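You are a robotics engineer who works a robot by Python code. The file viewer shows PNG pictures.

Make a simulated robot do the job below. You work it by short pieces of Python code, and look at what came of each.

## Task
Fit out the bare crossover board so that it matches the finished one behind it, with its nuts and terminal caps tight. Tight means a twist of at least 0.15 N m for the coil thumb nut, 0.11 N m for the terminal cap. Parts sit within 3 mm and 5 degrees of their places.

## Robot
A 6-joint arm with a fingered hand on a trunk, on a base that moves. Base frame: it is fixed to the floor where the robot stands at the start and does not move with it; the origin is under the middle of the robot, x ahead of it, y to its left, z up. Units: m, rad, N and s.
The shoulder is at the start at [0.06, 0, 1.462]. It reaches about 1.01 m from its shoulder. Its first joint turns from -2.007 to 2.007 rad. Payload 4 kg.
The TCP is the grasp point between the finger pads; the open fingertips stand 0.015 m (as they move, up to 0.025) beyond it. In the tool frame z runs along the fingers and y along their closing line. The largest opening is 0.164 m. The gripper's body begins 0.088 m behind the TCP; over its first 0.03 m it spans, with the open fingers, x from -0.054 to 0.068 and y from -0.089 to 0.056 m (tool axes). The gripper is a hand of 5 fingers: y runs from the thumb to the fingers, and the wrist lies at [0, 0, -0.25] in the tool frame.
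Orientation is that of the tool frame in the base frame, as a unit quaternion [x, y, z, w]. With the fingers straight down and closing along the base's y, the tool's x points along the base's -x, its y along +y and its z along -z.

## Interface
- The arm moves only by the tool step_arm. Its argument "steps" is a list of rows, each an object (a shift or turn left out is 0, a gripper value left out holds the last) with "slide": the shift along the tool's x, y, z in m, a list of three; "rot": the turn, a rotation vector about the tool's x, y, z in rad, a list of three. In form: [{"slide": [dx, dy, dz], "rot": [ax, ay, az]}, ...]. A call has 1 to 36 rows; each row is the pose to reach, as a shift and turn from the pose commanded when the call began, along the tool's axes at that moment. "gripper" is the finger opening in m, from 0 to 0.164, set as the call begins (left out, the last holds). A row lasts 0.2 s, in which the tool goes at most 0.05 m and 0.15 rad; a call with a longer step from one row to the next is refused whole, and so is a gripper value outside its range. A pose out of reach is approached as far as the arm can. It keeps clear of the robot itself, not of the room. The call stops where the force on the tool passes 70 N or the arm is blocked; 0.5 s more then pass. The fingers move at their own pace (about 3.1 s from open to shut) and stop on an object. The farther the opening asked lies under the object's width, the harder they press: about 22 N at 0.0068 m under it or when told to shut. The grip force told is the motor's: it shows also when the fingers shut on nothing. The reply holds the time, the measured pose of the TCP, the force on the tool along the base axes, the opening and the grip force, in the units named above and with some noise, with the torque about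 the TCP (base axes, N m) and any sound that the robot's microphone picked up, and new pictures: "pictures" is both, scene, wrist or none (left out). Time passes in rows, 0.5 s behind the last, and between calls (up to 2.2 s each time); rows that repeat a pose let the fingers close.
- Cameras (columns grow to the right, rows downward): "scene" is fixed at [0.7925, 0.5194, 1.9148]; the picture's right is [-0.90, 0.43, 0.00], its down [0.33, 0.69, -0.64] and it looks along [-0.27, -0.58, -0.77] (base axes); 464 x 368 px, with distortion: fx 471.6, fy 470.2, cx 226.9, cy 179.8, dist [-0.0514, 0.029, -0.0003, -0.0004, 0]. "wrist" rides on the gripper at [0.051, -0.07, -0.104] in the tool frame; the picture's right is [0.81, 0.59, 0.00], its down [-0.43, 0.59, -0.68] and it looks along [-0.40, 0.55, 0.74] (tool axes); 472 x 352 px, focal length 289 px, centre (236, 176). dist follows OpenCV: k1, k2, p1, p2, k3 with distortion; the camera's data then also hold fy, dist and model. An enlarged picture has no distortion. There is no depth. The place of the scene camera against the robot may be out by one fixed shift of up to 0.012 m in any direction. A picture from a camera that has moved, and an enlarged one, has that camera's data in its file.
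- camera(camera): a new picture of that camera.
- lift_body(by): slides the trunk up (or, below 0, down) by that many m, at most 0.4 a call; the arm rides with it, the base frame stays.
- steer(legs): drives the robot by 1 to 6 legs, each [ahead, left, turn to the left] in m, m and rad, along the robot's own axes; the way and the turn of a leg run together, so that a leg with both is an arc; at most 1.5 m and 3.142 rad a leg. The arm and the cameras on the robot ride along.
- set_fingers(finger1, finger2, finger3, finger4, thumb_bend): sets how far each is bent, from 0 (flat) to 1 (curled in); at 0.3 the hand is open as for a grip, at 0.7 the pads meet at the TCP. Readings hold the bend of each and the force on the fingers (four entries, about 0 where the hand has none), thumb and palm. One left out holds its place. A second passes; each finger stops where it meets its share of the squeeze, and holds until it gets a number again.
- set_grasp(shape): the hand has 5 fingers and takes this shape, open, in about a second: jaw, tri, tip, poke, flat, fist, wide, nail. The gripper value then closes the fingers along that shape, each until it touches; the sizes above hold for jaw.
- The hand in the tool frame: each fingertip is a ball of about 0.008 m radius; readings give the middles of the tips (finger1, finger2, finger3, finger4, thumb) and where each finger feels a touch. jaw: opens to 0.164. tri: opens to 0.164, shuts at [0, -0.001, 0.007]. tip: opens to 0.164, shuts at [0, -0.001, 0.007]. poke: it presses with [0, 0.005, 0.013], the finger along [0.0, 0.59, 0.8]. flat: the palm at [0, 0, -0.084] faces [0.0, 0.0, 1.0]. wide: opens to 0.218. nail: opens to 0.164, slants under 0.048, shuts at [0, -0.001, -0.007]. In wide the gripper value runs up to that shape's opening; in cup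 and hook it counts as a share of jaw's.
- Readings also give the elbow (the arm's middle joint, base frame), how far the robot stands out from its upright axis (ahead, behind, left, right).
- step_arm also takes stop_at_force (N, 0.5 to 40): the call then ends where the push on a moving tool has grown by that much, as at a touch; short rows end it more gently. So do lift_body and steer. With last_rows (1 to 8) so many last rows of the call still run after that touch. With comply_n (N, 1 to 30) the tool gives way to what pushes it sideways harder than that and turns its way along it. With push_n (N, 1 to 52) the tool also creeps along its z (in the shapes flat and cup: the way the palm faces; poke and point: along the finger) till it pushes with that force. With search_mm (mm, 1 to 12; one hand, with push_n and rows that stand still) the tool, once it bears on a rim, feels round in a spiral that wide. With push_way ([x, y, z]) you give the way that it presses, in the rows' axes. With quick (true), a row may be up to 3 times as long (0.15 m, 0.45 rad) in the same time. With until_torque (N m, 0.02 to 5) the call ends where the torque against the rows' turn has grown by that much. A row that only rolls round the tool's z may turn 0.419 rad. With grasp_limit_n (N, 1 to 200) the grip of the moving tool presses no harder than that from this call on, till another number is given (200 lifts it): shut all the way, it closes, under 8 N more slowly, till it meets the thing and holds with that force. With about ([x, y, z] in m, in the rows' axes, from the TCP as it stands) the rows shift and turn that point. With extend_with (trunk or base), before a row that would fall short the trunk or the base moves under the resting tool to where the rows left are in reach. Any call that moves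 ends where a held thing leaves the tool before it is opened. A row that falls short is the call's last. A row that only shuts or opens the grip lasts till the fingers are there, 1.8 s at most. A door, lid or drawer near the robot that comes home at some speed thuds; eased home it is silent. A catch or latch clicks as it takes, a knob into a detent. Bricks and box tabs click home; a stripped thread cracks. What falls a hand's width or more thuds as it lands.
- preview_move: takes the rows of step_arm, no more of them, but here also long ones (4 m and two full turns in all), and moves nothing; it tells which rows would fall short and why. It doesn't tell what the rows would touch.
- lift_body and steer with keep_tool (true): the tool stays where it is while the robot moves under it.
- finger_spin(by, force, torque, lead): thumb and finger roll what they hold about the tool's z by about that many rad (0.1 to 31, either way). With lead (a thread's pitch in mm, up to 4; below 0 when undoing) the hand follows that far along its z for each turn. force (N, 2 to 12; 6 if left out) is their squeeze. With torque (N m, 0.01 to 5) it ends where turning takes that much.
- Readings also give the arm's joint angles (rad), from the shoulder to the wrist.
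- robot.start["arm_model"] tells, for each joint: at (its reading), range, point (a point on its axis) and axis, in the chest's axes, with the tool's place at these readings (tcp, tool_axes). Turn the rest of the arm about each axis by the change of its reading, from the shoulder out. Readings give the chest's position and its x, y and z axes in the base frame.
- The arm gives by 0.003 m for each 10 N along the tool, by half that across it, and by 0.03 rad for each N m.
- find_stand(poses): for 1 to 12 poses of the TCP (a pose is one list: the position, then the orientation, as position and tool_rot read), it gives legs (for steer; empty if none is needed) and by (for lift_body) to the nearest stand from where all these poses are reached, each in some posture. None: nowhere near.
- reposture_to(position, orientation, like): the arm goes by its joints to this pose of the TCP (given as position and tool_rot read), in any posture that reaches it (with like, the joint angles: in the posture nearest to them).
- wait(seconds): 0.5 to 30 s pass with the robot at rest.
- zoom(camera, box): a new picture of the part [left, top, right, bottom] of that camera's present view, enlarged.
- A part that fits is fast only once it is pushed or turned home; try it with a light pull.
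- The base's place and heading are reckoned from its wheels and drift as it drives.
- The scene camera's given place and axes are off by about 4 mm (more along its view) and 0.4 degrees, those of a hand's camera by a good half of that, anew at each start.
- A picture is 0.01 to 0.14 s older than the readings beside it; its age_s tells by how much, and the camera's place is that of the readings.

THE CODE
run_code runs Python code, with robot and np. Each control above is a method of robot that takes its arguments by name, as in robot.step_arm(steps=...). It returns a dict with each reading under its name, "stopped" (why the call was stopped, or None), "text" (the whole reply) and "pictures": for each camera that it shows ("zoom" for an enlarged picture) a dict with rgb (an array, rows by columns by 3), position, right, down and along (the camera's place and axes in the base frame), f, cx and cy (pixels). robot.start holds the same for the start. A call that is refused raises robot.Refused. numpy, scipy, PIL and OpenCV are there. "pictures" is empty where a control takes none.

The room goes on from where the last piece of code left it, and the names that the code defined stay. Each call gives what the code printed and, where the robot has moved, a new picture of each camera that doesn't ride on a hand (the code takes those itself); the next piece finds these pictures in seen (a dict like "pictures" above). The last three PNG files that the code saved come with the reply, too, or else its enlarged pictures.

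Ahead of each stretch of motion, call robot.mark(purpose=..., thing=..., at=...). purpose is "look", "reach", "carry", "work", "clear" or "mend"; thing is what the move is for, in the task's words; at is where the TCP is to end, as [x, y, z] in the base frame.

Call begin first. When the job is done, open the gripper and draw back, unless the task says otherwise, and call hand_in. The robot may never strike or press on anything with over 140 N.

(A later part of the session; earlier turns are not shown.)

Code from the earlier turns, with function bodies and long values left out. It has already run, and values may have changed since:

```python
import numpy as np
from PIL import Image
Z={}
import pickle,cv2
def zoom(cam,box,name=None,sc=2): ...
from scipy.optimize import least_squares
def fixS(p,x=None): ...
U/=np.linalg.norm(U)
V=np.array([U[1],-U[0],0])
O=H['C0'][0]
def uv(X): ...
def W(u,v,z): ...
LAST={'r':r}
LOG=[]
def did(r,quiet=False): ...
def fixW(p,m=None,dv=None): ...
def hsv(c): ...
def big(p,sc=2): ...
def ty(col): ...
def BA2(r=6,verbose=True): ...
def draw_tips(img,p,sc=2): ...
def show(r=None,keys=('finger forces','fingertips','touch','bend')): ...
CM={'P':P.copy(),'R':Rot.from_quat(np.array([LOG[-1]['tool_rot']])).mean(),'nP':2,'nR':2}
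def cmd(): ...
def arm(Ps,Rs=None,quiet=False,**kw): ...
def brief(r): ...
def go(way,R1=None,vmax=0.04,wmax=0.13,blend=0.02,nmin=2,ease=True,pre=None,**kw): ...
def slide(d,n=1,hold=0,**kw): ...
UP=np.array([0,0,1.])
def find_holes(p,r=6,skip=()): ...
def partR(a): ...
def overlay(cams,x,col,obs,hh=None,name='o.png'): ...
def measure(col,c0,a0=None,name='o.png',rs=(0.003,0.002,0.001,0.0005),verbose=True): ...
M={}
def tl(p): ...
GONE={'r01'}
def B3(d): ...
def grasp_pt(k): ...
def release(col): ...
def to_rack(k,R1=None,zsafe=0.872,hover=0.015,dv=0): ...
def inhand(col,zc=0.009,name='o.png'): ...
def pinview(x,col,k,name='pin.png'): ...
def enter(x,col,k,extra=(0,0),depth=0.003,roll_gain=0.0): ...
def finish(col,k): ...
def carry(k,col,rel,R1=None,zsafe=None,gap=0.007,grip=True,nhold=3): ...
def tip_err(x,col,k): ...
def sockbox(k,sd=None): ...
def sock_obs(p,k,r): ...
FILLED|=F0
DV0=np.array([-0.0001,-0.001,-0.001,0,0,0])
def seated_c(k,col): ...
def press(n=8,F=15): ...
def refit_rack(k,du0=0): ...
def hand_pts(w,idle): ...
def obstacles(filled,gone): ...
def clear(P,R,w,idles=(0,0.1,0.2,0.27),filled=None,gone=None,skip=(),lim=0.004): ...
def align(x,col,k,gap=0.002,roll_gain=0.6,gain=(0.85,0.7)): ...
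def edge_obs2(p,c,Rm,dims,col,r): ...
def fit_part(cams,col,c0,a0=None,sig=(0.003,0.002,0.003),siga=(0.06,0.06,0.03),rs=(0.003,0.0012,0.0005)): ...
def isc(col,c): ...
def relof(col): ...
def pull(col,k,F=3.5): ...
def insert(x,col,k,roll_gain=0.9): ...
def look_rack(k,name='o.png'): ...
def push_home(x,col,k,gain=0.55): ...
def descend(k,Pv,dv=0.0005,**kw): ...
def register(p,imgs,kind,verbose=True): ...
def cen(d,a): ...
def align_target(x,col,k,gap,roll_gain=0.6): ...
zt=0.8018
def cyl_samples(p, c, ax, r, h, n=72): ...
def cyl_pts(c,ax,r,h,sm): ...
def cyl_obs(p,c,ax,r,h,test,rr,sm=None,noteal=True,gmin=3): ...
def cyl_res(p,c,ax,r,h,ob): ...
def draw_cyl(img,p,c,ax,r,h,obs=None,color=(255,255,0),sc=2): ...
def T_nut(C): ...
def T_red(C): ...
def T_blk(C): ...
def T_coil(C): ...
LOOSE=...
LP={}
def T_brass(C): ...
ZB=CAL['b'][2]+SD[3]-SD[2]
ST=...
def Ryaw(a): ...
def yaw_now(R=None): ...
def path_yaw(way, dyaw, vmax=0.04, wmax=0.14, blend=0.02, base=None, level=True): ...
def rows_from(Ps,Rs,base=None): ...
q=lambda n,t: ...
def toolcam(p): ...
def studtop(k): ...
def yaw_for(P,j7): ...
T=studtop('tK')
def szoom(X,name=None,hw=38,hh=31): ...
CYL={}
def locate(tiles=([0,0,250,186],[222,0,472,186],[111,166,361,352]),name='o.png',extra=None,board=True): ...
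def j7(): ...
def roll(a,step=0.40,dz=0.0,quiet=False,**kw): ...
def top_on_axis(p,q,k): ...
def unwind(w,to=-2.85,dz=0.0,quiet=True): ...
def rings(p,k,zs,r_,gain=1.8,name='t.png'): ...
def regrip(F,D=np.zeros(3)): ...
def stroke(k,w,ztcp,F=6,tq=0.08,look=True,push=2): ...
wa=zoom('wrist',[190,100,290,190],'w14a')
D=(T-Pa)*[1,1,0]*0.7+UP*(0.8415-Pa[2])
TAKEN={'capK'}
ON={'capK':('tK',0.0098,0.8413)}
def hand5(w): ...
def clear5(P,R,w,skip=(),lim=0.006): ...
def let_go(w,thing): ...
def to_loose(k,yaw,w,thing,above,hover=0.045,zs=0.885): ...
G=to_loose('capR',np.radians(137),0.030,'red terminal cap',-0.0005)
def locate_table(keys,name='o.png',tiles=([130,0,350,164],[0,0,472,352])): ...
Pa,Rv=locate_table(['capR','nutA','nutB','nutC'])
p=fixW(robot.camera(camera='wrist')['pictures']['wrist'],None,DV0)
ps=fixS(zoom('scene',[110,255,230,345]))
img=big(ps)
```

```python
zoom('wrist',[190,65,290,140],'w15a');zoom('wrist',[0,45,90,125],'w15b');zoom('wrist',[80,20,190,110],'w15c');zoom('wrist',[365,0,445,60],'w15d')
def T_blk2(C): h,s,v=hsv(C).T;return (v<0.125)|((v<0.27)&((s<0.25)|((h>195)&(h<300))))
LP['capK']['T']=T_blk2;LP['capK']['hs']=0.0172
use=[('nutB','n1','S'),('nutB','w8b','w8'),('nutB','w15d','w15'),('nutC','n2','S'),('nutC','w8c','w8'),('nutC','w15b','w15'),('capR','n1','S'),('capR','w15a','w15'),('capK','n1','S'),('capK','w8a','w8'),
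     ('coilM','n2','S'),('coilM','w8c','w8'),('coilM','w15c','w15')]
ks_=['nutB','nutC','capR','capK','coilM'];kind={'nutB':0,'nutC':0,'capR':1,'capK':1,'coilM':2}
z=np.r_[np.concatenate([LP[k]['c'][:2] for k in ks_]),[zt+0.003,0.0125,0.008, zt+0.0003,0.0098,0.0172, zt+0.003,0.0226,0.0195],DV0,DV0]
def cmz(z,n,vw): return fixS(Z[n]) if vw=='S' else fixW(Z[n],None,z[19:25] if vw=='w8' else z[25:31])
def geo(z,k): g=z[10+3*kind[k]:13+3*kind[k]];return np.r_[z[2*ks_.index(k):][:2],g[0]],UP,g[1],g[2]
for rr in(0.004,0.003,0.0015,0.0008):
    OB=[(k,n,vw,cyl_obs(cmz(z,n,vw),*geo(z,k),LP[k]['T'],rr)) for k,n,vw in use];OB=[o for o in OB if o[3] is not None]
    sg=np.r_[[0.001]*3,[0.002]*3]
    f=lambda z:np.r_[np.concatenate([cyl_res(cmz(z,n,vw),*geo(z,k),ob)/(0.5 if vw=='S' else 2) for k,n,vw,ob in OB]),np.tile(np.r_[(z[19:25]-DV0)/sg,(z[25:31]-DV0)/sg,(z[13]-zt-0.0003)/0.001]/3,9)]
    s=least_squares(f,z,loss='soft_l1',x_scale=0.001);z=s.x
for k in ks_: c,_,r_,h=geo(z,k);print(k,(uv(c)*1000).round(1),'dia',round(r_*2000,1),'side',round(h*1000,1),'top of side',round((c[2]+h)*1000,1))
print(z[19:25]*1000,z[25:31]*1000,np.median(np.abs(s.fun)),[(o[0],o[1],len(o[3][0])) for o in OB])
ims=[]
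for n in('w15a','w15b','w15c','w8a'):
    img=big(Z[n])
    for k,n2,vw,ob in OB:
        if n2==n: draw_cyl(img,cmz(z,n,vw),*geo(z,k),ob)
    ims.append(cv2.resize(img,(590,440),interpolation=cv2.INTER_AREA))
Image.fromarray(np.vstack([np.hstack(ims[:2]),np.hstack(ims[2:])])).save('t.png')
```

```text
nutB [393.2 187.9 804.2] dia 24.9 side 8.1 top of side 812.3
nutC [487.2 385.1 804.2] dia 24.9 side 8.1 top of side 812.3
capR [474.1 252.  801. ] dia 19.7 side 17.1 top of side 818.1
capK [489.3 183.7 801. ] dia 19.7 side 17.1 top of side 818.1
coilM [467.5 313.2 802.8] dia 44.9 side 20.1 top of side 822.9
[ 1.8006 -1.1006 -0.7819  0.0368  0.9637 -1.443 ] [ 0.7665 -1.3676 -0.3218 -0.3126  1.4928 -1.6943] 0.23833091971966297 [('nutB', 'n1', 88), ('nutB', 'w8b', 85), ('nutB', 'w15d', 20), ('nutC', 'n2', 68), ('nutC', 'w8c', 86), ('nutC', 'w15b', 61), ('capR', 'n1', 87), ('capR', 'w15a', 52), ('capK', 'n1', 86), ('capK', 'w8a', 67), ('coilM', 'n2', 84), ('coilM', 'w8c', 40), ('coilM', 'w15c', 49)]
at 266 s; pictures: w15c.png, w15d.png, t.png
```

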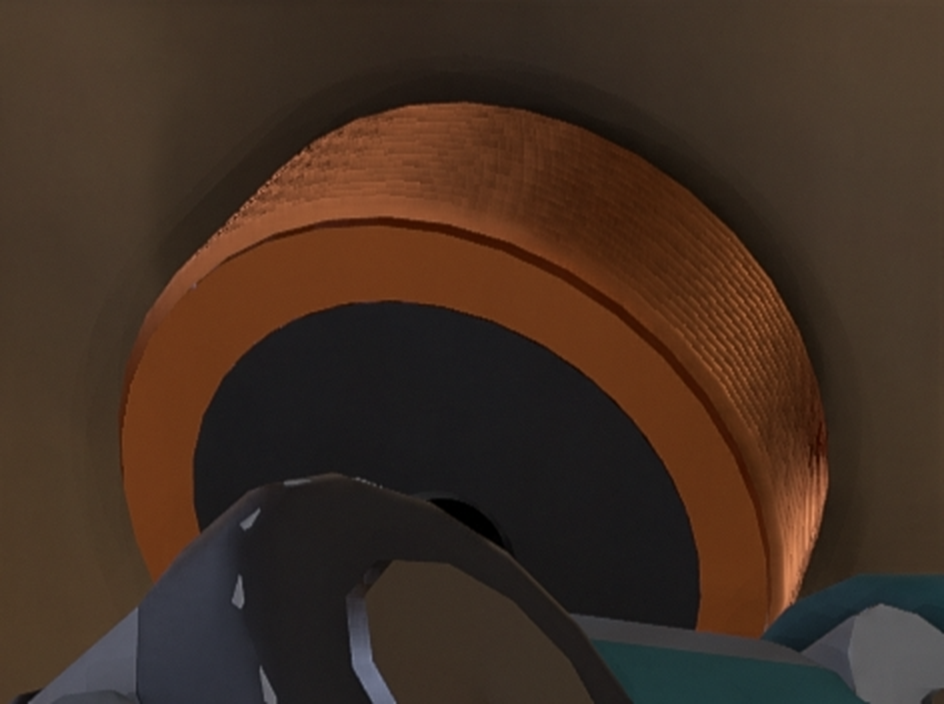

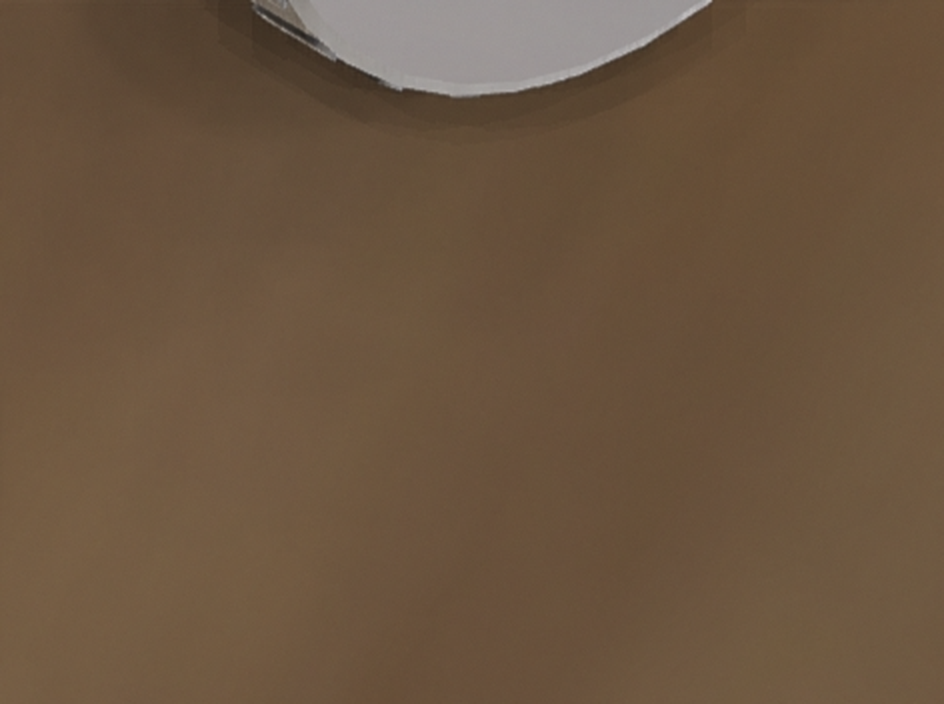

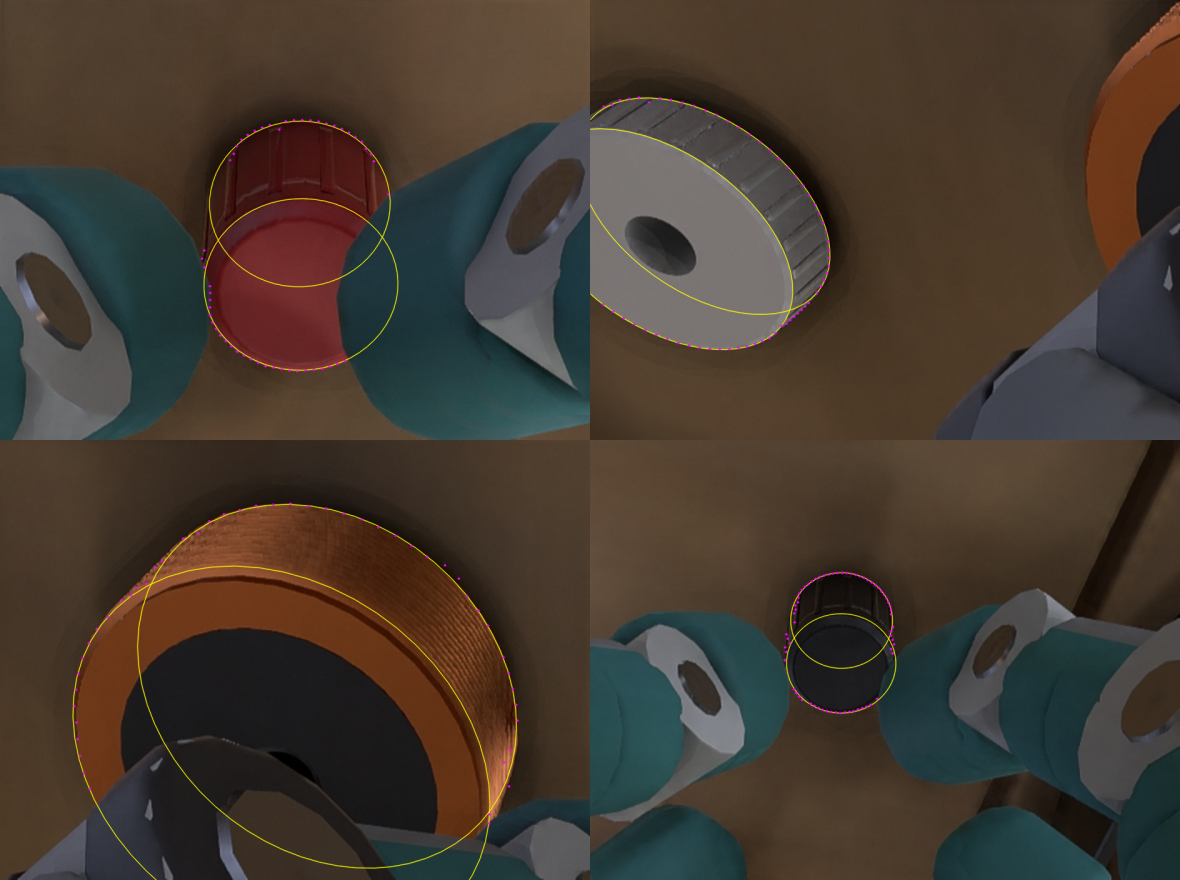

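```python
zt=0.8010
for k in ks_: c,_,r_,h=geo(z,k);LP[k].update(c=np.r_[c[:2],zt],r=r_,hs=h,z0=c[2]-zt)
for k,z0 in(('nutA',0.0032),('coilL',0.0018),('coilS',0.0018)):
    im=LOOSE[k][0];p=fixS(Z[im]);y=np.r_[LP[k]['c'][:2]+U[:2]*0.001,LP[k]['r'],LP[k]['hs']]
    for rr in(0.002,0.001):
        ob=cyl_obs(p,np.r_[y[:2],zt+z0],UP,y[2],y[3],LP[k]['T'],rr)
        y=least_squares(lambda y:cyl_res(p,np.r_[y[:2],zt+z0],UP,y[2],y[3],ob),y,loss='soft_l1',x_scale=0.001).x
    LP[k].update(c=np.r_[y[:2],zt],r=y[2],hs=y[3],z0=z0);print(k,(uv(LP[k]['c'])*1000).round(1),y[2:]*[2000,1000])
for k in('nutA','nutB','nutC'): LP[k]['h']=0.012
def locate_table(keys,name='o.png',tiles=([130,0,350,164],[0,0,472,352])):
    ex={k:(LP[k]['c']+UP*LP[k]['z0'],LP[k]['r'],LP[k]['hs'],LP[k]['T'],False) for k in keys if k not in TAKEN}
    return locate(tiles,name,extra=ex,board=False)
Pa,Rv=locate_table(list(LP))
G=LP['capR']['c']+UP*0.0195;D=G-Pa;print((np.array([D@U,D@V,D[2]])*1000).round(1))
go([CM['P']+D*[1,1,0.4],CM['P']+D],None,vmax=0.015,blend=0.01);show(keys=('touch',))
TAKEN.add('capR')
def carry_to(k,thing,below,gap,j7t=-2.85,yaw=None,zs=0.89,F=12,nhold=4):
    T=studtop(k);H=T+UP*(below+gap)+B3([0.0008,0.0003,0]);robot.mark(purpose='carry',thing=thing,at=list(T+UP*below))
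    yt=yaw_for(H,j7t) if yaw is None else yaw
    P=CM['P'];a=P.copy();a[2]=zs;b=H.copy();b[2]=max(zs,H[2]+0.01)
    Ps,Rs=path_yaw([a,b,H],yt-yaw_now(),base=(P+UP*0.006,CM['R']))
    arm([P]*nhold+[P+UP*0.006]+Ps+[Ps[-1]],[CM['R']]*(nhold+1)+Rs+[Rs[-1]],gripper=0.0,grasp_limit_n=F);show(keys=('finger forces','joint angles'))
    return T
T=carry_to('tR','red terminal cap',0.0175,0.006)
CYL['capK']=(W(*ST['tK'][:2],0.8226),0.0098,0.0171,T_blk2,False)
Pa,Rv=locate();wa=zoom('wrist',[160,75,340,209],'w16a')
```

```text
nutA [379.7 267.2 801. ] [24.8217  8.3031]
coilL [368.3 393.3 801. ] [56.699  26.1765]
coilS [452.4  66.9 801. ] [34.8593 15.7952]
  axis [472.8 254.  865.4] lean deg [-0.23  0.47] dv [ 0.6 -1.4 -0.5  0.2  0.  -1.9] sd [0.13 0.16 0.25] n 0 [0, 0, 202] med 0.2
[  1.2  -2.  -44.9]
t 267.4 uvz [475.2 252.3 820.2] cmd [475.4 251.  820.3] rot [  0.18  -0.23 136.98] F [-0.4, 0.3, -0.1] M [-0.01, 0.0, 0.02] w 0.0309 gf 0.1
t 273.3 uvz [  4.3 153.4 856.5] cmd [  4.8 154.1 856.2] rot [ -0.11  -0.09 129.3 ] F [0.3, 0.3, 0.3] M [-0.02, -0.01, 0.01] w 0.0158 gf 11.9
    finger forces [10.9, 10.4, 10.4, 10.1, 11.4, 0.0]
    joint angles [0.852, 0.81, 0.0, 1.689, 0.0, 0.639, -2.848]
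  axis [  3.3 152.8 857. ] lean deg [-0.29  0.31] dv [-1.3 -2.3 -0.4 -0.3 -0.6  2.1] sd [0.15 0.12 0.23] n 1 [67, 111, 38] med 0.28
at 273 s; pictures: scene, o.png, w16a.png
```

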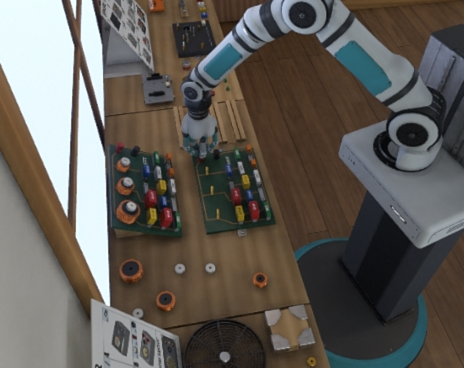

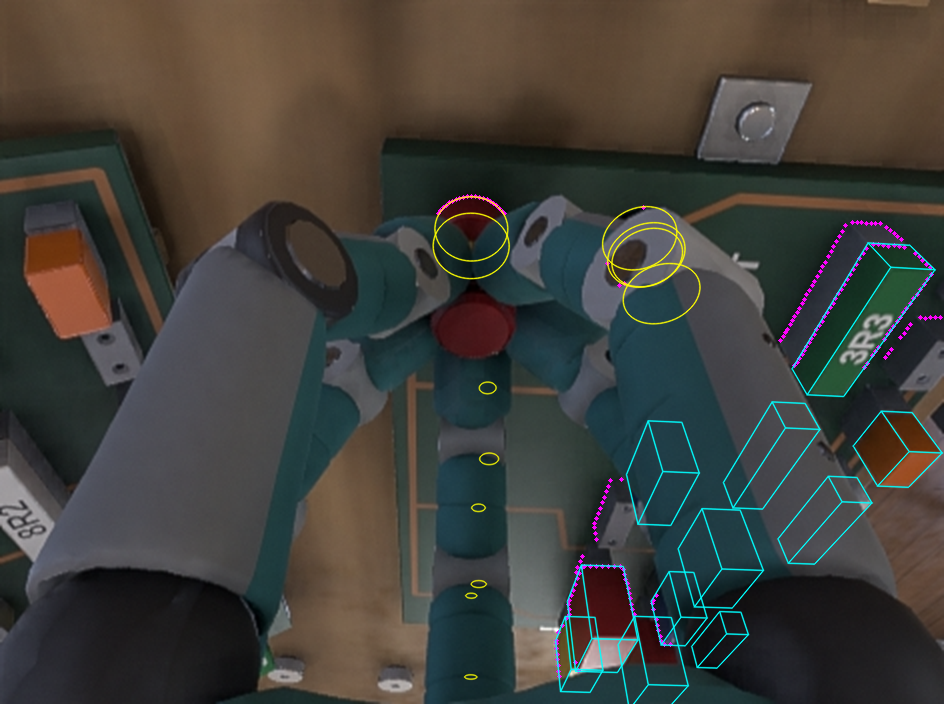

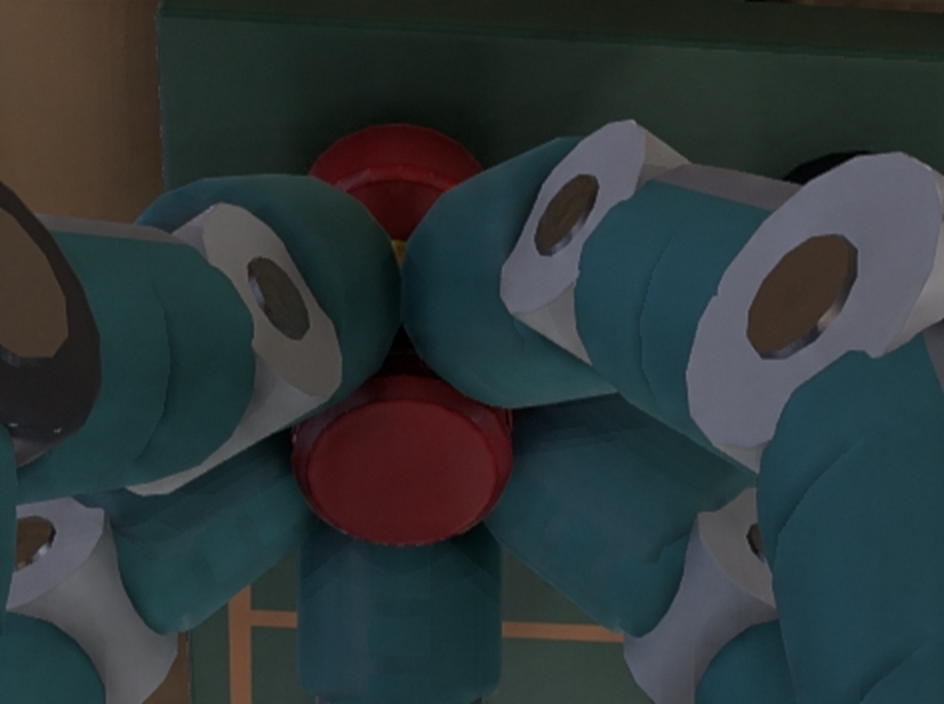

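```python
print(CM['P'],j7(),uv(Pa),uv(T))
```

```text
[ 0.4275 -0.4193  0.8562] -2.848 [0.0033 0.1528 0.857 ] [0.0041 0.154  0.8327]
at 273 s; pictures: none, as the robot has not moved
```

```python
Pa,Rv=locate()
print(LAST['r']['text'])
```

```text
  axis [  3.3 152.8 857. ] lean deg [-0.29  0.33] dv [-1.3 -2.3 -0.4 -0.3 -1.   2. ] sd [0.15 0.12 0.23] n 1 [63, 107, 37] med 0.26
clock: 273.3
position: [0.4268, -0.4196, 0.8565]
tool_rot: [-0.211, 0.977, 0.0, 0.001]
ft_force: [0.3, 0.3, 0.3]
moment: [-0.02, -0.01, 0.01]
grip_width: 0.0158
gripper_force: 11.9
shape: jaw
bend: [0.67, 0.67, 0.67, 0.67, 0.66]
finger forces: [10.9, 10.4, 10.4, 10.1, 11.4, 0.0]
fingertips: [[0.0137, -0.0051, 0.0061], [0.0091, 0.0122, 0.0061], [-0.0092, 0.0118, 0.0052], [-0.0144, -0.0041, 0.006], [0.001, -0.0144, 0.0064]]
touch: [[0.0092, -0.0031, 0.0063], [0.0067, 0.0076, 0.0068], [-0.0068, 0.0077, 0.005], [-0.0086, -0.0032, 0.0054], [-0.0001, -0.011, 0.0052]]
joint angles: [0.852, 0.81, 0.0, 1.689, 0.0, 0.639, -2.848]
elbow: [0.2441, -0.215, 1.4109]
joints allow a turn about the tool's z of: [5.76, -0.175]
trunk travel left (down, up): [-0.722, 0.268]
robot x, y, heading: [-0.0017, -0.0004, 0.001]
stands out: [0.488, 0.308, 0.308, 0.534]
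chest position: [0.0017, 0.0004, 1.1939]
chest axes: [[1.0, 0.0, -0.0011], [0.0, 1.0, 0.0008], [0.0011, -0.0008, 1.0]]
at 273 s; pictures: o.png
```

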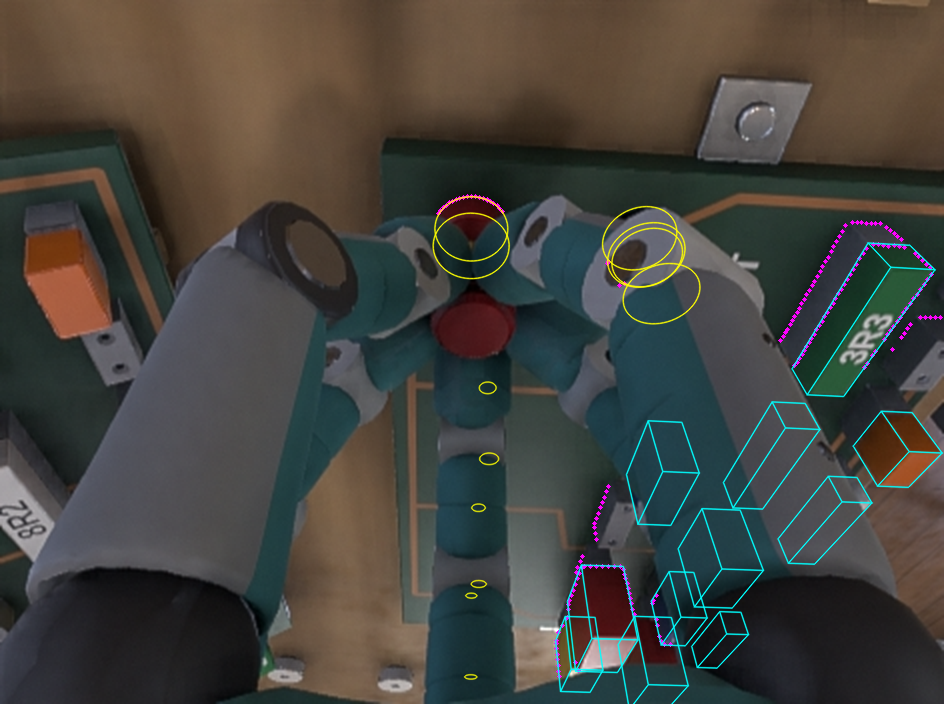

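```python
robot.mark(purpose='carry',thing='red terminal cap',at=list(T+UP*0.015))
D=(T-Pa)*[1,1,0]*0.85;P=CM['P'].copy()
r=arm([P+D-UP*0.003]+[P+D-UP*z for z in (0.005,0.007,0.009,0.011,0.013,0.015)],stop_at_force=4)
show()
Pa,Rv=locate()
```

```text
t 275.4 uvz [  4.4 154.5 842.1] cmd [  4.4 154.5 842.1] rot [  0.    0.  129.3] F [-1.9, -2.4, -2.1] M [0.0, 0.02, -0.03] w 0.0158 gf 12.0
    stopped in row 7: the force on the tool changed by as much as was asked; the commanded pose now lies on the row's line, as far along as the tool got
    finger forces [12.5, 10.2, 10.1, 10.1, 11.8, 0.0]
    fingertips [[0.0137, -0.0051, 0.0061], [0.0101, 0.0123, 0.0055], [-0.0092, 0.0118, 0.0052], [-0.0144, -0.0056, 0.0057], [-0.0001, -0.015, 0.006]]
    touch [[0.0103, -0.0033, 0.0064], [0.0067, 0.0078, 0.0058], [-0.0055, 0.0082, 0.0056], [-0.0089, -0.0032, 0.0059], [0.0014, -0.0105, 0.0049]]
    bend [0.67, 0.67, 0.67, 0.67, 0.66]
  axis [  4.  153.8 843.6] lean deg [-0.32  0.26] dv [-0.9 -1.9 -0.  -2.2 -1.   0.2] sd [0.24 0.18 0.3 ] n 0 [54, 76, 16] med 0.22
at 275 s; pictures: scene, o.png
```

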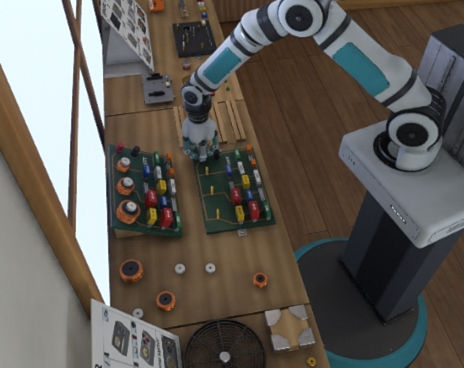

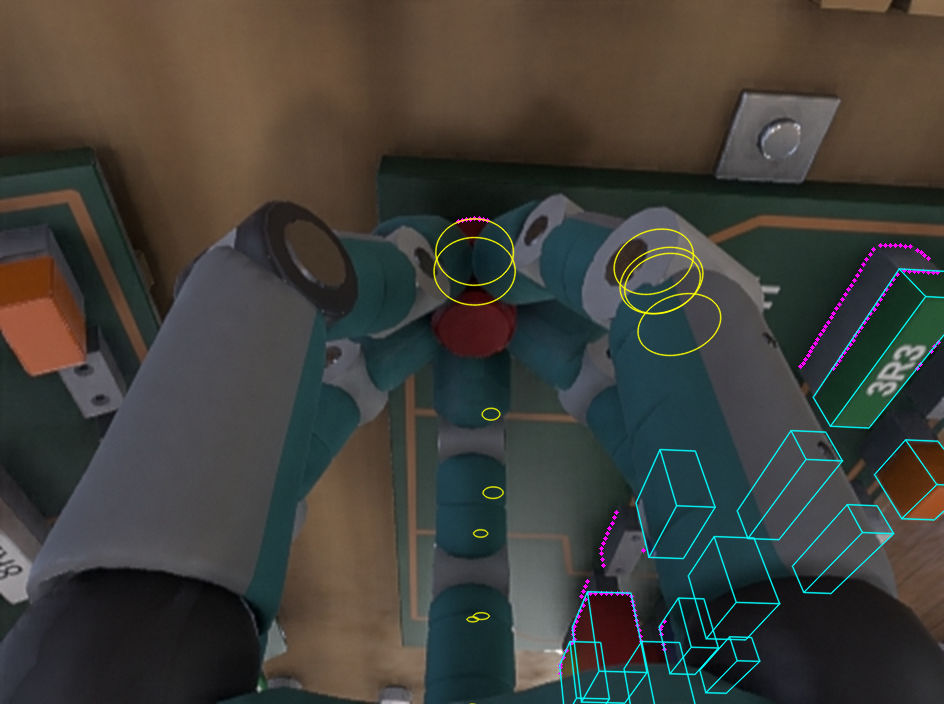

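```python
robot.mark(purpose='work',thing='red terminal cap',at=list(W(ST['tR'][0],ST['tR'][1],0.841)))
r=roll(2.85-j7(),step=0.3,until_torque=0.08,push_n=2);show(keys=('finger forces','fingertips'))
Pa,Rv=locate()
```

```text
t 280.1 uvz [  5.7 153.1 842.1] cmd [  4.4 154.5 840.8] rot [  0.26   0.2  162.57] F [-0.4, -3.1, 3.0] M [-0.02, -0.01, 0.01] w 0.0164 gf 12.2
    turned 5.71 j7 2.864
    finger forces [12.2, 11.5, 10.2, 10.0, 12.0, 0.0]
    fingertips [[0.0137, -0.0051, 0.0061], [0.0088, 0.0124, 0.0063], [-0.0081, 0.0117, 0.0058], [-0.0141, -0.0039, 0.0054], [-0.0004, -0.014, 0.006]]
  axis [  4.1 154.  841.1] lean deg [-0.18  0.08] dv [-0.7 -0.4 -1.1  0.8 -1.   7.5] sd [0.18 0.19 0.33] n 0 [48, 114, 25] med 0.31
at 280 s; pictures: scene, o.png
```

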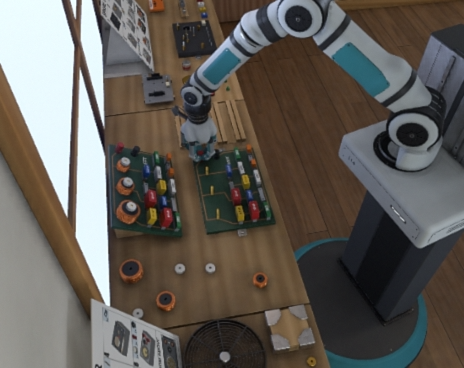

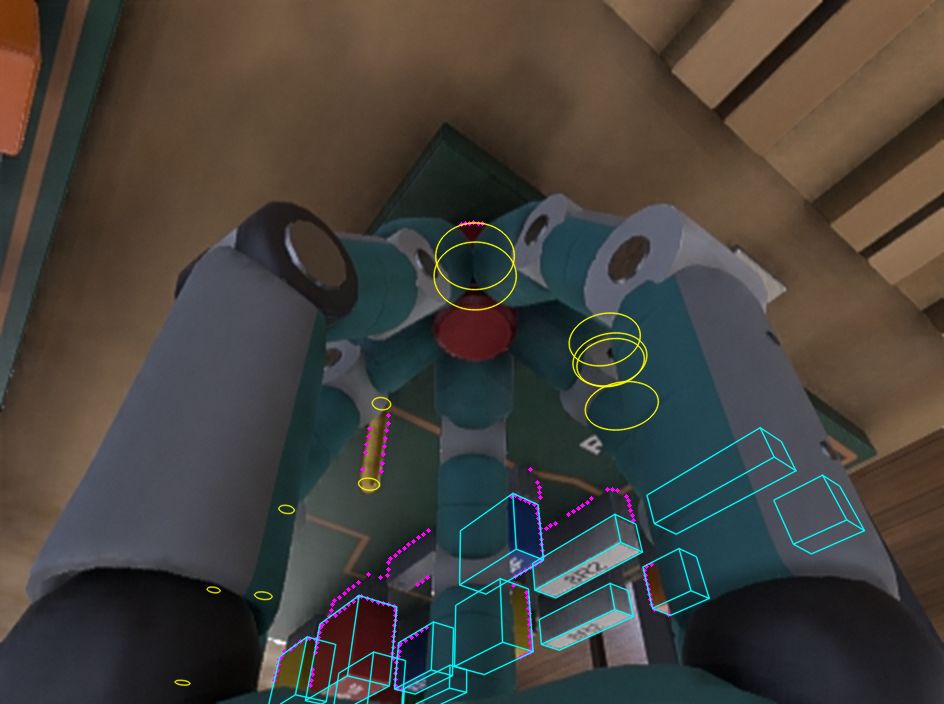

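```python
Pq=W(ST['tR'][0],ST['tR'][1],0.8415)
for w in (0.025,0.027):
    worst={}
    for a in np.radians(np.arange(0,360,6)):
        for n,(g,f) in clear5(Pq,Ryaw(a),w,skip=('tR','btR')).items():
            if g<worst.get(n,(99,))[0]: worst[n]=(g,f)
    print(w,worst)
r=stroke('tR',0.026,0.8415);show(keys=('finger forces',))
```

```text
0.025 {'capK': (2.2, 'th')}
0.027 {'capK': (1.6, 'th')}
t 284.9 uvz [  6.1 154.4 841.5] cmd [  4.4 154.5 841.5] rot [  0.03   0.2  130.36] F [0.7, -0.6, -0.4] M [-0.02, -0.01, -0.02] w 0.0267 gf 0.1
  axis [  5.2 153.6 841.8] lean deg [-0.25  0.22] dv [-0.9 -0.5 -0.1 -2.4 -0.3 -1.7] sd [0.17 0.13 0.24] n 0 [52, 97, 20] med 0.23
t 291.1 uvz [  4.9 155.8 840. ] cmd [  4.8 154.7 839.7] rot [ -0.23   0.03 163.34] F [-1.0, 0.8, 0.8] M [0.01, 0.02, 0.03] w 0.0174 gf 6.0
    turned 5.7 j7 2.843
    finger forces [5.9, 6.2, 5.8, 5.7, 4.1, 0.0]
at 291 s; pictures: scene, o.png
```

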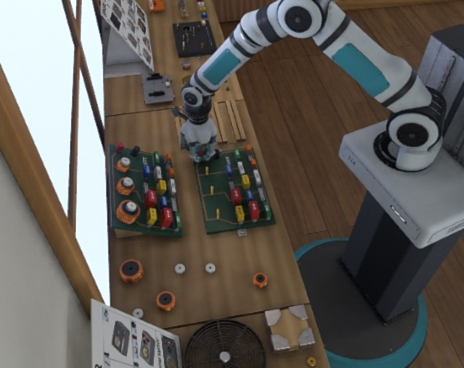

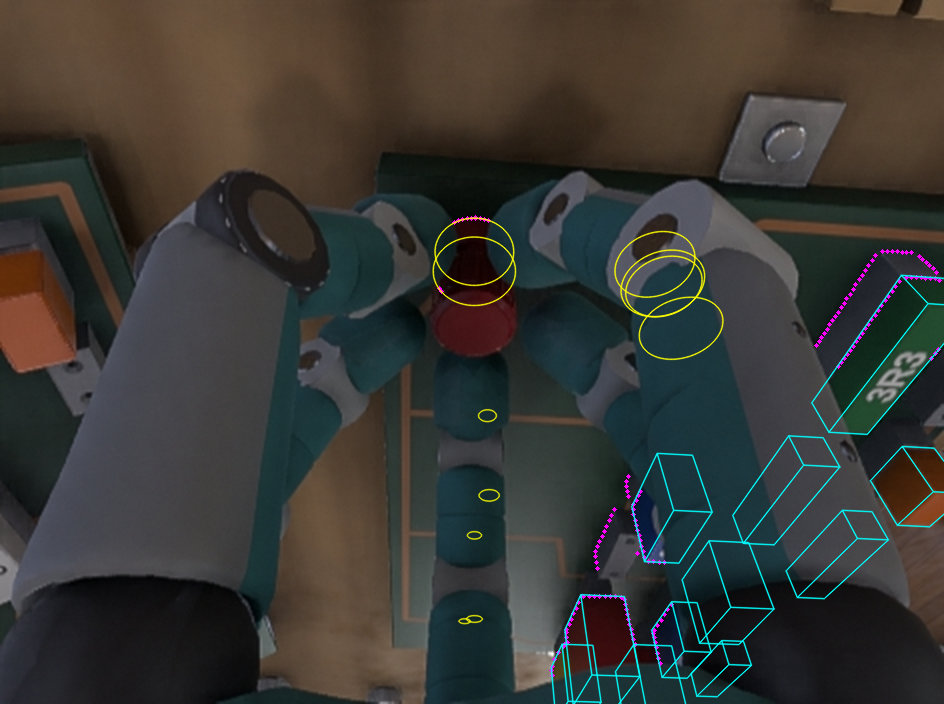

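```python
r=stroke('tR',0.026,0.8415);show(keys=('finger forces',))
rings(M['pl'],'tR',[0.8223,0.8413],0.0098)
```

```text
t 295.1 uvz [  5.3 155.1 840. ] cmd [  4.8 154.7 841.5] rot [  0.03   0.2  129.64] F [-0.3, -0.6, -1.1] M [0.0, 0.0, 0.01] w 0.0258 gf 0.0
  axis [  4.2 154.4 840.6] lean deg [-0.21  0.11] dv [ -0.3  -1.5   0.2  -1.2  -1.4 -17.8] sd [0.19 0.15 0.26] n 0 [55, 78, 21] med 0.27
t 301.4 uvz [  5.1 154.4 839.3] cmd [  4.9 154.6 839. ] rot [  0.1   -0.13 162.83] F [0.4, 0.3, 0.6] M [-0.01, 0.02, 0.02] w 0.0147 gf 6.0
    turned 5.7 j7 2.85
    finger forces [5.2, 6.2, 6.3, 4.1, 7.7, 0.0]
at 301 s; pictures: scene, o.png, t.png
```

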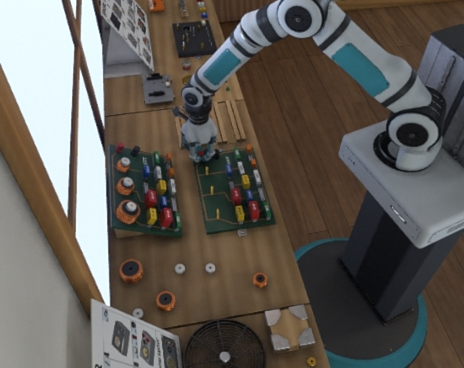

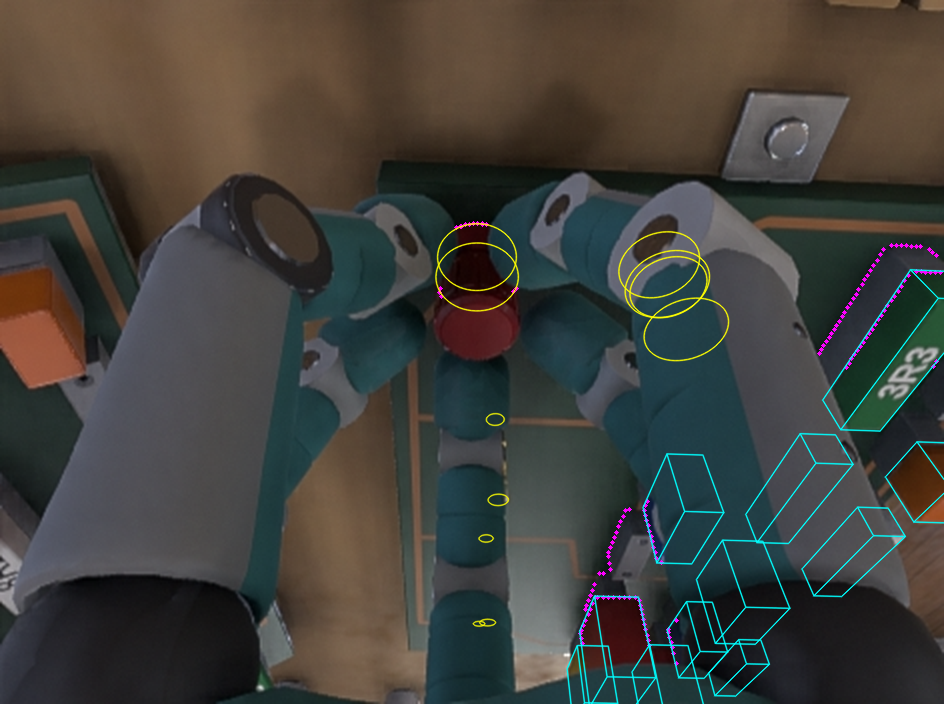

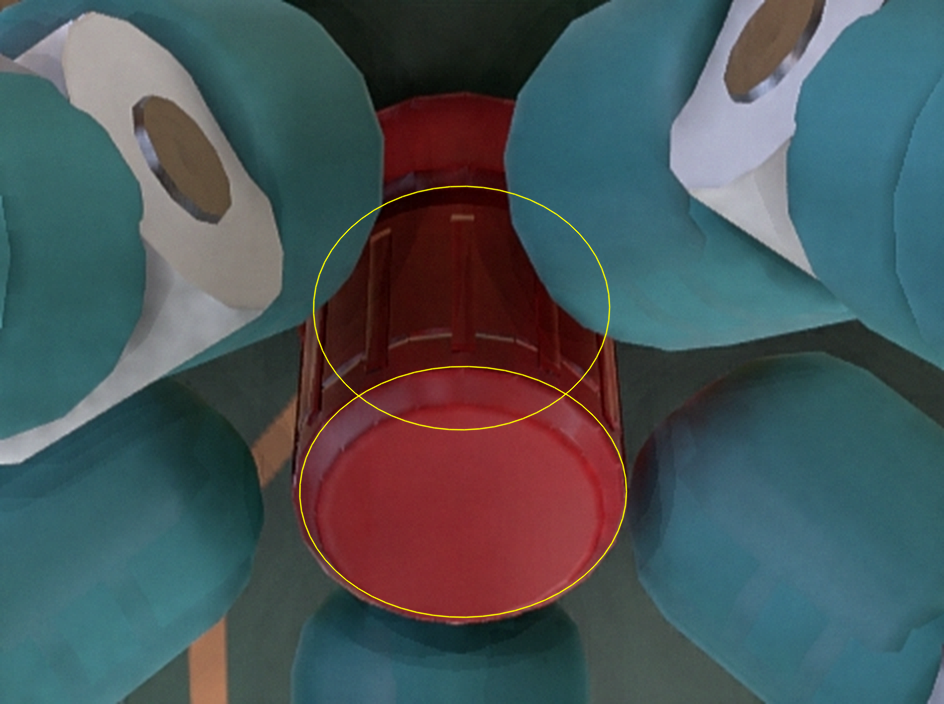

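```python
r=stroke('tR',0.026,0.8422,F=8,push=1.5);show(keys=('finger forces',))
rings(M['pl'],'tR',[0.8223,0.8413],0.0098)
```

```text
t 305.3 uvz [  7.8 153.8 841.4] cmd [  4.9 154.6 842.2] rot [ -0.09   0.11 129.64] F [-0.6, 0.6, -1.2] M [0.01, -0.01, 0.03] w 0.0251 gf 0.0
  axis [  5.2 153.4 842. ] lean deg [-0.19  0.24] dv [-0.8 -0.9  0.6 -1.7 -0.3 -2.2] sd [0.17 0.13 0.24] n 0 [58, 92, 23] med 0.23
t 309.2 uvz [  5.4 154.2 840.3] cmd [  4.4 154.8 840.3] rot [0.41 0.03 4.22] F [-1.0, 0.7, 0.0] M [0.02, -0.02, 0.18] w 0.0128 gf 8.2
    stopped in row 9: the torque grew by the amount asked; the commanded pose is now the measured one
    turned 2.19 j7 -0.654
    finger forces [8.2, 7.7, 9.4, 7.5, 8.4, 0.0]
at 309 s; pictures: scene, o.png, t.png
```

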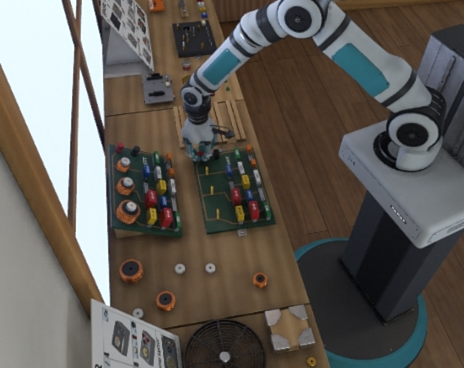

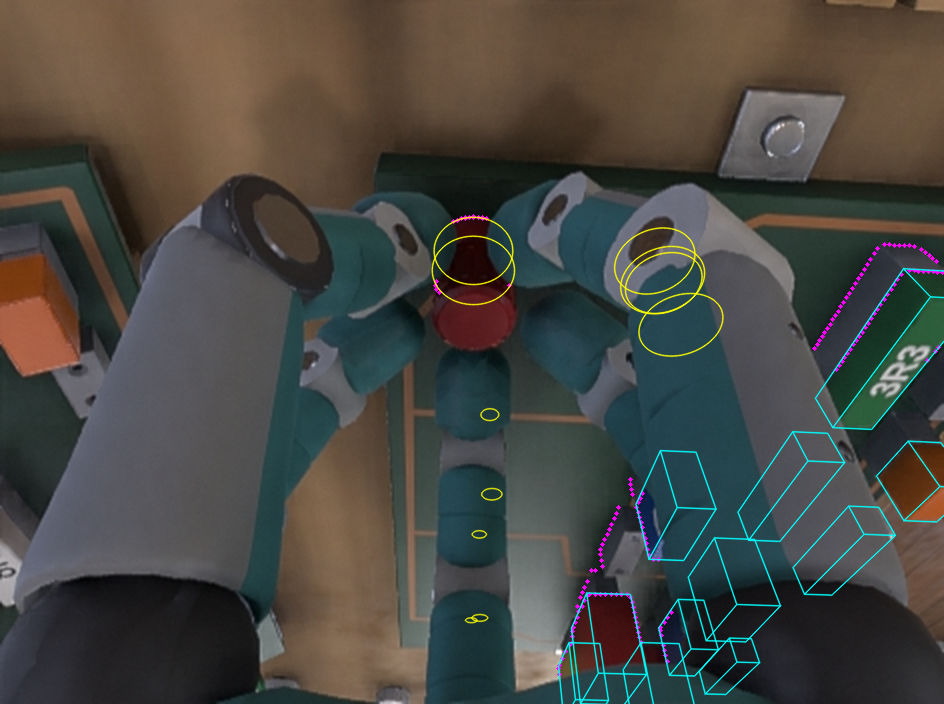

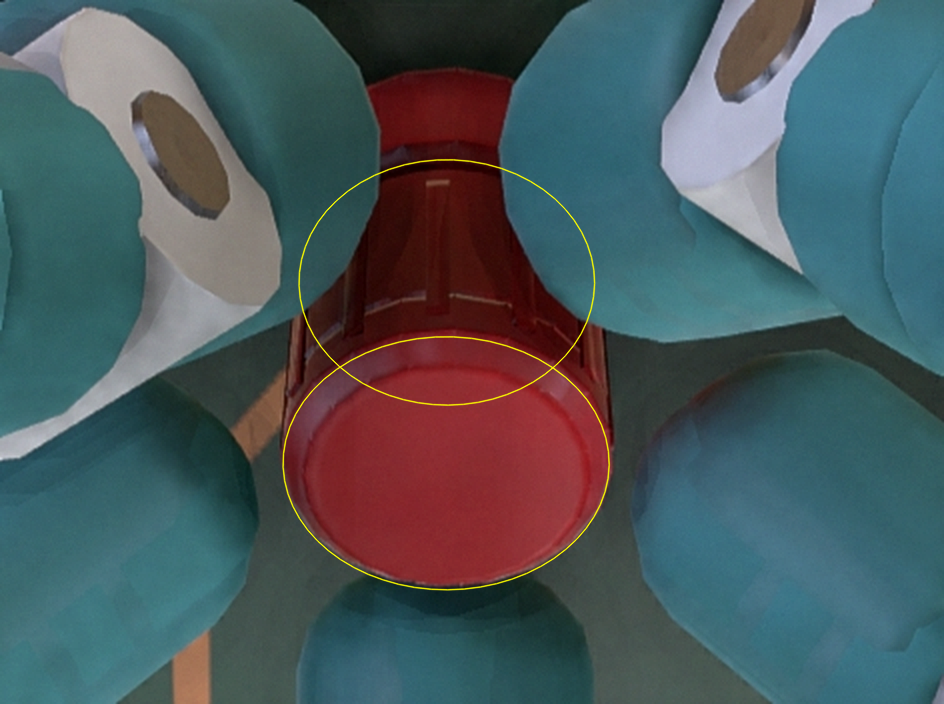

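```python
rr=robot.camera(camera='wrist');print([k for k in rr if k!='pictures']);print(rr['text'][:600])
for k,v in LP.items(): print(k,(uv(v['c'])*1000).round(1),v['r'],v['h'],v['hs'],v['z0'],v['T'])
print(CYL.keys());print(CYL)
```

```text
['stopped', 'text', 'taken']
taken
nutA [379.7 267.2 801. ] 0.012410870003336467 0.012 0.008303123874434765 0.0032 <function T_nut at 0x7f407b1719e0>
nutB [393.2 187.9 801. ] 0.012450775051371895 0.012 0.00810706378258046 0.0032155976741571335 <function T_nut at 0x7f407b1719e0>
nutC [487.2 385.1 801. ] 0.012450775051371895 0.012 0.00810706378258046 0.0032155976741571335 <function T_nut at 0x7f407b1719e0>
capR [474.1 252.  801. ] 0.009865242118443815 0.019 0.017137524454184077 -1.6326646899766928e-05 <function T_red at 0x7f407b170a40>
capK [489.3 183.7 801. ] 0.009865242118443815 0.019 0.017137524454184077 -1.6326646899766928e-05 <function T_blk2 at 0x7f407b173b00>
coilL [368.3 393.3 801. ] 0.02834950573499711 0.03 0.026176482631937094 0.0018 <function T_coil at 0x7f407b170400>
coilM [467.5 313.2 801. ] 0.02245848963456145 0.024 0.020118823591741414 0.001813518808877257 <function T_coil at 0x7f407b170400>
coilS [452.4  66.9 801. ] 0.017429648299426465 0.02 0.015795174330432392 0.0018 <function T_coil at 0x7f407b170400>
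dict_keys(['s0', 's1', 's2', 'bK', 'bR', 'capK'])
{'s0': (array([ 0.4346, -0.3536,  0.8124]), 0.0031, 0.0325, <function T_brass at 0x7f407b171580>, True), 's1': (array([ 0.4533, -0.2758,  0.8124]), 0.0031, 0.0365, <function T_brass at 0x7f407b171580>, True), 's2': (array([ 0.4745, -0.1883,  0.8124]), 0.0031, 0.042499999999999996, <function T_brass at 0x7f407b171580>, True), 'bK': (array([ 0.379 , -0.4071,  0.8124]), 0.0108, 0.009, <function T_blk at 0x7f407b1707c0>, False), 'bR': (array([ 0.4273, -0.42  ,  0.8124]), 0.0107, 0.0093, <function T_red at 0x7f407b170a40>, False), 'capK': (array([ 0.379 , -0.4071,  0.8226]), 0.0098, 0.0171, <function T_blk2 at 0x7f407b173b00>, False)}
at 309 s; pictures: none, as the robot has not moved
```

```python
r=robot.wait(seconds=0.5);did(r,True);brief(r)
print(type(LOG[-1]),len(LOG))
seen_=set()
for e in LOG:
    try:
        rr=e if isinstance(e,dict) else e[-1]
        key=(rr['shape'],round(rr['grip_width'],3))
        if key in seen_: continue
        seen_.add(key)
        ft=np.array(rr['fingertips']);print(key,rr['bend'],'r',(np.hypot(ft[:,0],ft[:,1])*1000).round(1),'z',(ft[:,2]*1000).round(1))
    except Exception as ex: print(ex);break
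print(robot.start['text'][:900])
```

```text
t 309.8 uvz [  5.5 153.9 840.2] cmd [  4.4 154.8 840.3] rot [0.41 0.03 4.22] F [-1.39, 0.41, 0.19] M [0.01, 0.05, 0.15] w 0.0131 gf 8.3
<class 'dict'> 147
('tip', 0.033) [0.0, 0.64, 0.64, 0.0, 0.61] r [117.4  22.   20.3 118.1  23.6] z [-10.5   6.5   6.  -10.1   5.1]
('tip', 0.031) [0.0, 0.63, 0.63, 0.0, 0.62] r [119.4  22.9  22.5 118.2  22.9] z [-10.3   6.2   5.5 -11.1   5.3]
('tip', 0.027) [0.0, 0.63, 0.63, 0.0, 0.63] r [117.3  22.9  22.5 117.5  21.5] z [-10.    6.9   6.6 -11.4   7.1]
('tip', 0.021) [0.0, 0.65, 0.65, 0.0, 0.65] r [117.2  18.8  18.2 115.8  18.9] z [-8.2  6.3  6.7 -9.5  7.1]
('tip', 0.011) [0.15, 0.68, 0.68, 0.15, 0.68] r [108.3  13.6  13.  108.2  11.6] z [-2.4  7.1  6.5 -2.2  6.6]
('tip', 0.01) [0.27, 0.68, 0.68, 0.27, 0.68] r [93.4 13.  11.7 94.1 11.7] z [4.5 5.8 6.  4.1 5.9]
('tip', 0.024) [0.1, 0.64, 0.64, 0.1, 0.64] r [112.2  20.6  19.3 112.9  20.1] z [-5.6  5.5  6.8 -5.1  5.8]
('tip', 0.013) [0.16, 0.69, 0.69, 0.14, 0.67] r [106.1  12.2  10.7 109.1  12.2] z [-1.6  5.   4.7 -2.7  4.7]
('tip', 0.023) [0.0, 0.65, 0.65, 0.0, 0.65] r [117.6  18.1  18.4 116.1  19.7] z [-9.5  5.6  6.  -9.   7.3]
('tip', 0.012) [0.23, 0.69, 0.69, 0.2, 0.67] r [ 97.7  12.   12.  100.3  11.4] z [4.1 6.3 5.8 3.4 6.8]
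('tip', 0.022) [0.12, 0.65, 0.65, 0.07, 0.65] r [109.2  18.7  18.7 114.5  19.2] z [-3.3  6.1  6.4 -8.2  5.9]
('tip', 0.029) [0.0, 0.63, 0.63, 0.0, 0.63] r [118.8  22.8  22.6 117.6  22. ] z [-11.2   5.9   6.4 -10.1   5.7]
('tip', 0.018) [0.17, 0.68, 0.68, 0.2, 0.65] r [104.7  13.7  13.2 100.9  15.6] z [-0.8  5.9  4.6  3.5  6.3]
('tip', 0.016) [0.27, 0.67, 0.67, 0.27, 0.66] r [93.5 14.6 13.7 93.4 15.3] z [5.1 6.7 5.4 4.7 5.8]
('tip', 0.017) [0.27, 0.68, 0.68, 0.27, 0.66] r [93.5 13.8 14.3 93.4 15.3] z [5.1 6.5 5.8 4.7 5.8]
('tip', 0.035) [0.0, 0.62, 0.62, 0.0, 0.61] r [117.9  23.9  23.3 119.6  24.5] z [-10.2   5.4   6.  -10.2   5.8]
('tip', 0.034) [0.0, 0.62, 0.62, 0.0, 0.62] r [118.8  25.   25.2 117.6  23.7] z [-11.1   5.5   6.8  -9.7   6.7]
('tip', 0.02) [0.27, 0.66, 0.66, 0.27, 0.66] r [93.8 17.4 16.8 93.4 16.5] z [5.  4.2 6.2 4.3 7. ]
('tip', 0.019) [0.27, 0.66, 0.66, 0.27, 0.66] r [93.8 17.4 16.8 93.4 16.5] z [5.  4.2 6.2 4.3 7. ]
('jaw', 0.155) [0.3, 0.31, 0.31, 0.29, 0.32] r [89.8 88.4 88.5 91.5 88.3] z [6.  6.8 7.  6.5 6.8]
('jaw', 0.033) [0.62, 0.62, 0.62, 0.62, 0.62] r [24.1 23.8 22.9 23.3 24.5] z [6.9 6.6 6.3 6.1 6.9]
('jaw', 0.016) [0.67, 0.67, 0.67, 0.68, 0.66] r [14.6 14.4 14.3 14.  14.5] z [6.3 6.  5.7 5.4 6.3]
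('jaw', 0.019) [0.66, 0.65, 0.66, 0.67, 0.66] r [16.3 16.4 17.1 15.8 16.9] z [6.2 6.3 6.3 6.2 6.5]
('jaw', 0.028) [0.63, 0.63, 0.63, 0.63, 0.63] r [21.8 23.7 23.4 22.5 22.3] z [7.3 7.6 6.1 7.4 7.1]
('jaw', 0.013) [0.66, 0.66, 0.66, 0.66, 0.67] r [15.1 15.2 15.7 15.6 14.7] z [7.7 7.3 5.5 7.8 6.9]
('jaw', 0.029) [0.63, 0.63, 0.63, 0.63, 0.63] r [21.9 23.6 23.4 23.5 22. ] z [6.8 7.7 7.3 6.8 7. ]
('jaw', 0.03) [0.63, 0.63, 0.63, 0.63, 0.62] r [22.3 23.  21.7 22.4 20.8] z [6.7 6.4 7.3 6.6 6.9]
('jaw', 0.017) [0.66, 0.66, 0.66, 0.66, 0.65] r [15.3 15.9 14.9 15.6 15.8] z [6.9 6.6 7.  5.8 7. ]
('jaw', 0.012) [0.66, 0.66, 0.66, 0.66, 0.67] r [16.6 15.3 14.1 15.7 14.5] z [5.4 6.8 6.9 7.  8.2]
('jaw', 0.026) [0.63, 0.64, 0.64, 0.63, 0.64] r [22.5 21.5 21.8 22.1 21.9] z [7.5 5.9 6.5 7.5 7.1]
('jaw', 0.015) [0.66, 0.67, 0.67, 0.67, 0.67] r [15.6 15.4 15.8 14.2 14.6] z [7.6 5.5 6.1 5.7 7.4]
('jaw', 0.031) [0.63, 0.62, 0.63, 0.63, 0.62] r [23.1 23.3 23.1 22.3 23.2] z [5.3 7.6 5.9 6.3 6.4]
('jaw', 0.027) [0.64, 0.63, 0.64, 0.64, 0.63] r [20.7 20.  20.6 19.5 20.9] z [6.  6.8 5.8 6.2 6.4]
('jaw', 0.014) [0.66, 0.66, 0.66, 0.67, 0.67] r [15.6 15.6 15.1 14.4 14.9] z [6.  7.1 6.6 5.8 7.4]
('jaw', 0.025) [0.64, 0.64, 0.64, 0.64, 0.64] r [20.9 21.5 20.5 20.6 20.9] z [6.7 6.5 7.4 5.5 6.7]
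clock: 0.0
position: [0.1077, -0.4483, 1.0724]
tool_rot: [0.0, 1.0, 0.0, -0.004]
ft_force: [-0.3, -0.3, 0.9]
moment: [0.01, 0.01, 0.0]
grip_width: 0.1642
gripper_force: 0.1
shape: jaw
bend: [0.3, 0.3, 0.3, 0.3, 0.3]
finger forces: [0.0, 0.0, 0.1, 0.1, 0.0, 0.1]
fingertips: [[0.0851, -0.0279, 0.0071], [0.0532, 0.073, 0.0071], [-0.0527, 0.0726, 0.0075], [-0.0849, -0.0279, 0.0074], [0.0002, -0.0908, 0.0073]]
joint angles: [1.461, 0.766, 0.0, 2.023, -0.021, 0.353, -3.011]
elbow: [0.0898, -0.273, 1.6892]
trunk travel left (down, up): [-0.99, 0.0]
robot x, y, heading: [-0.0017, -0.0004, 0.001]
stands out: [0.308, 0.308, 0.308, 0.546]
chest position: [-0.0006, -0.0016, 1.4623]
chest axes: [[1.0, 0.0, 0.0001], [0.0, 1.0, 0.0012], [-0.0001, -0.0012, 1.0]]
at 310 s; pictures: scene
```

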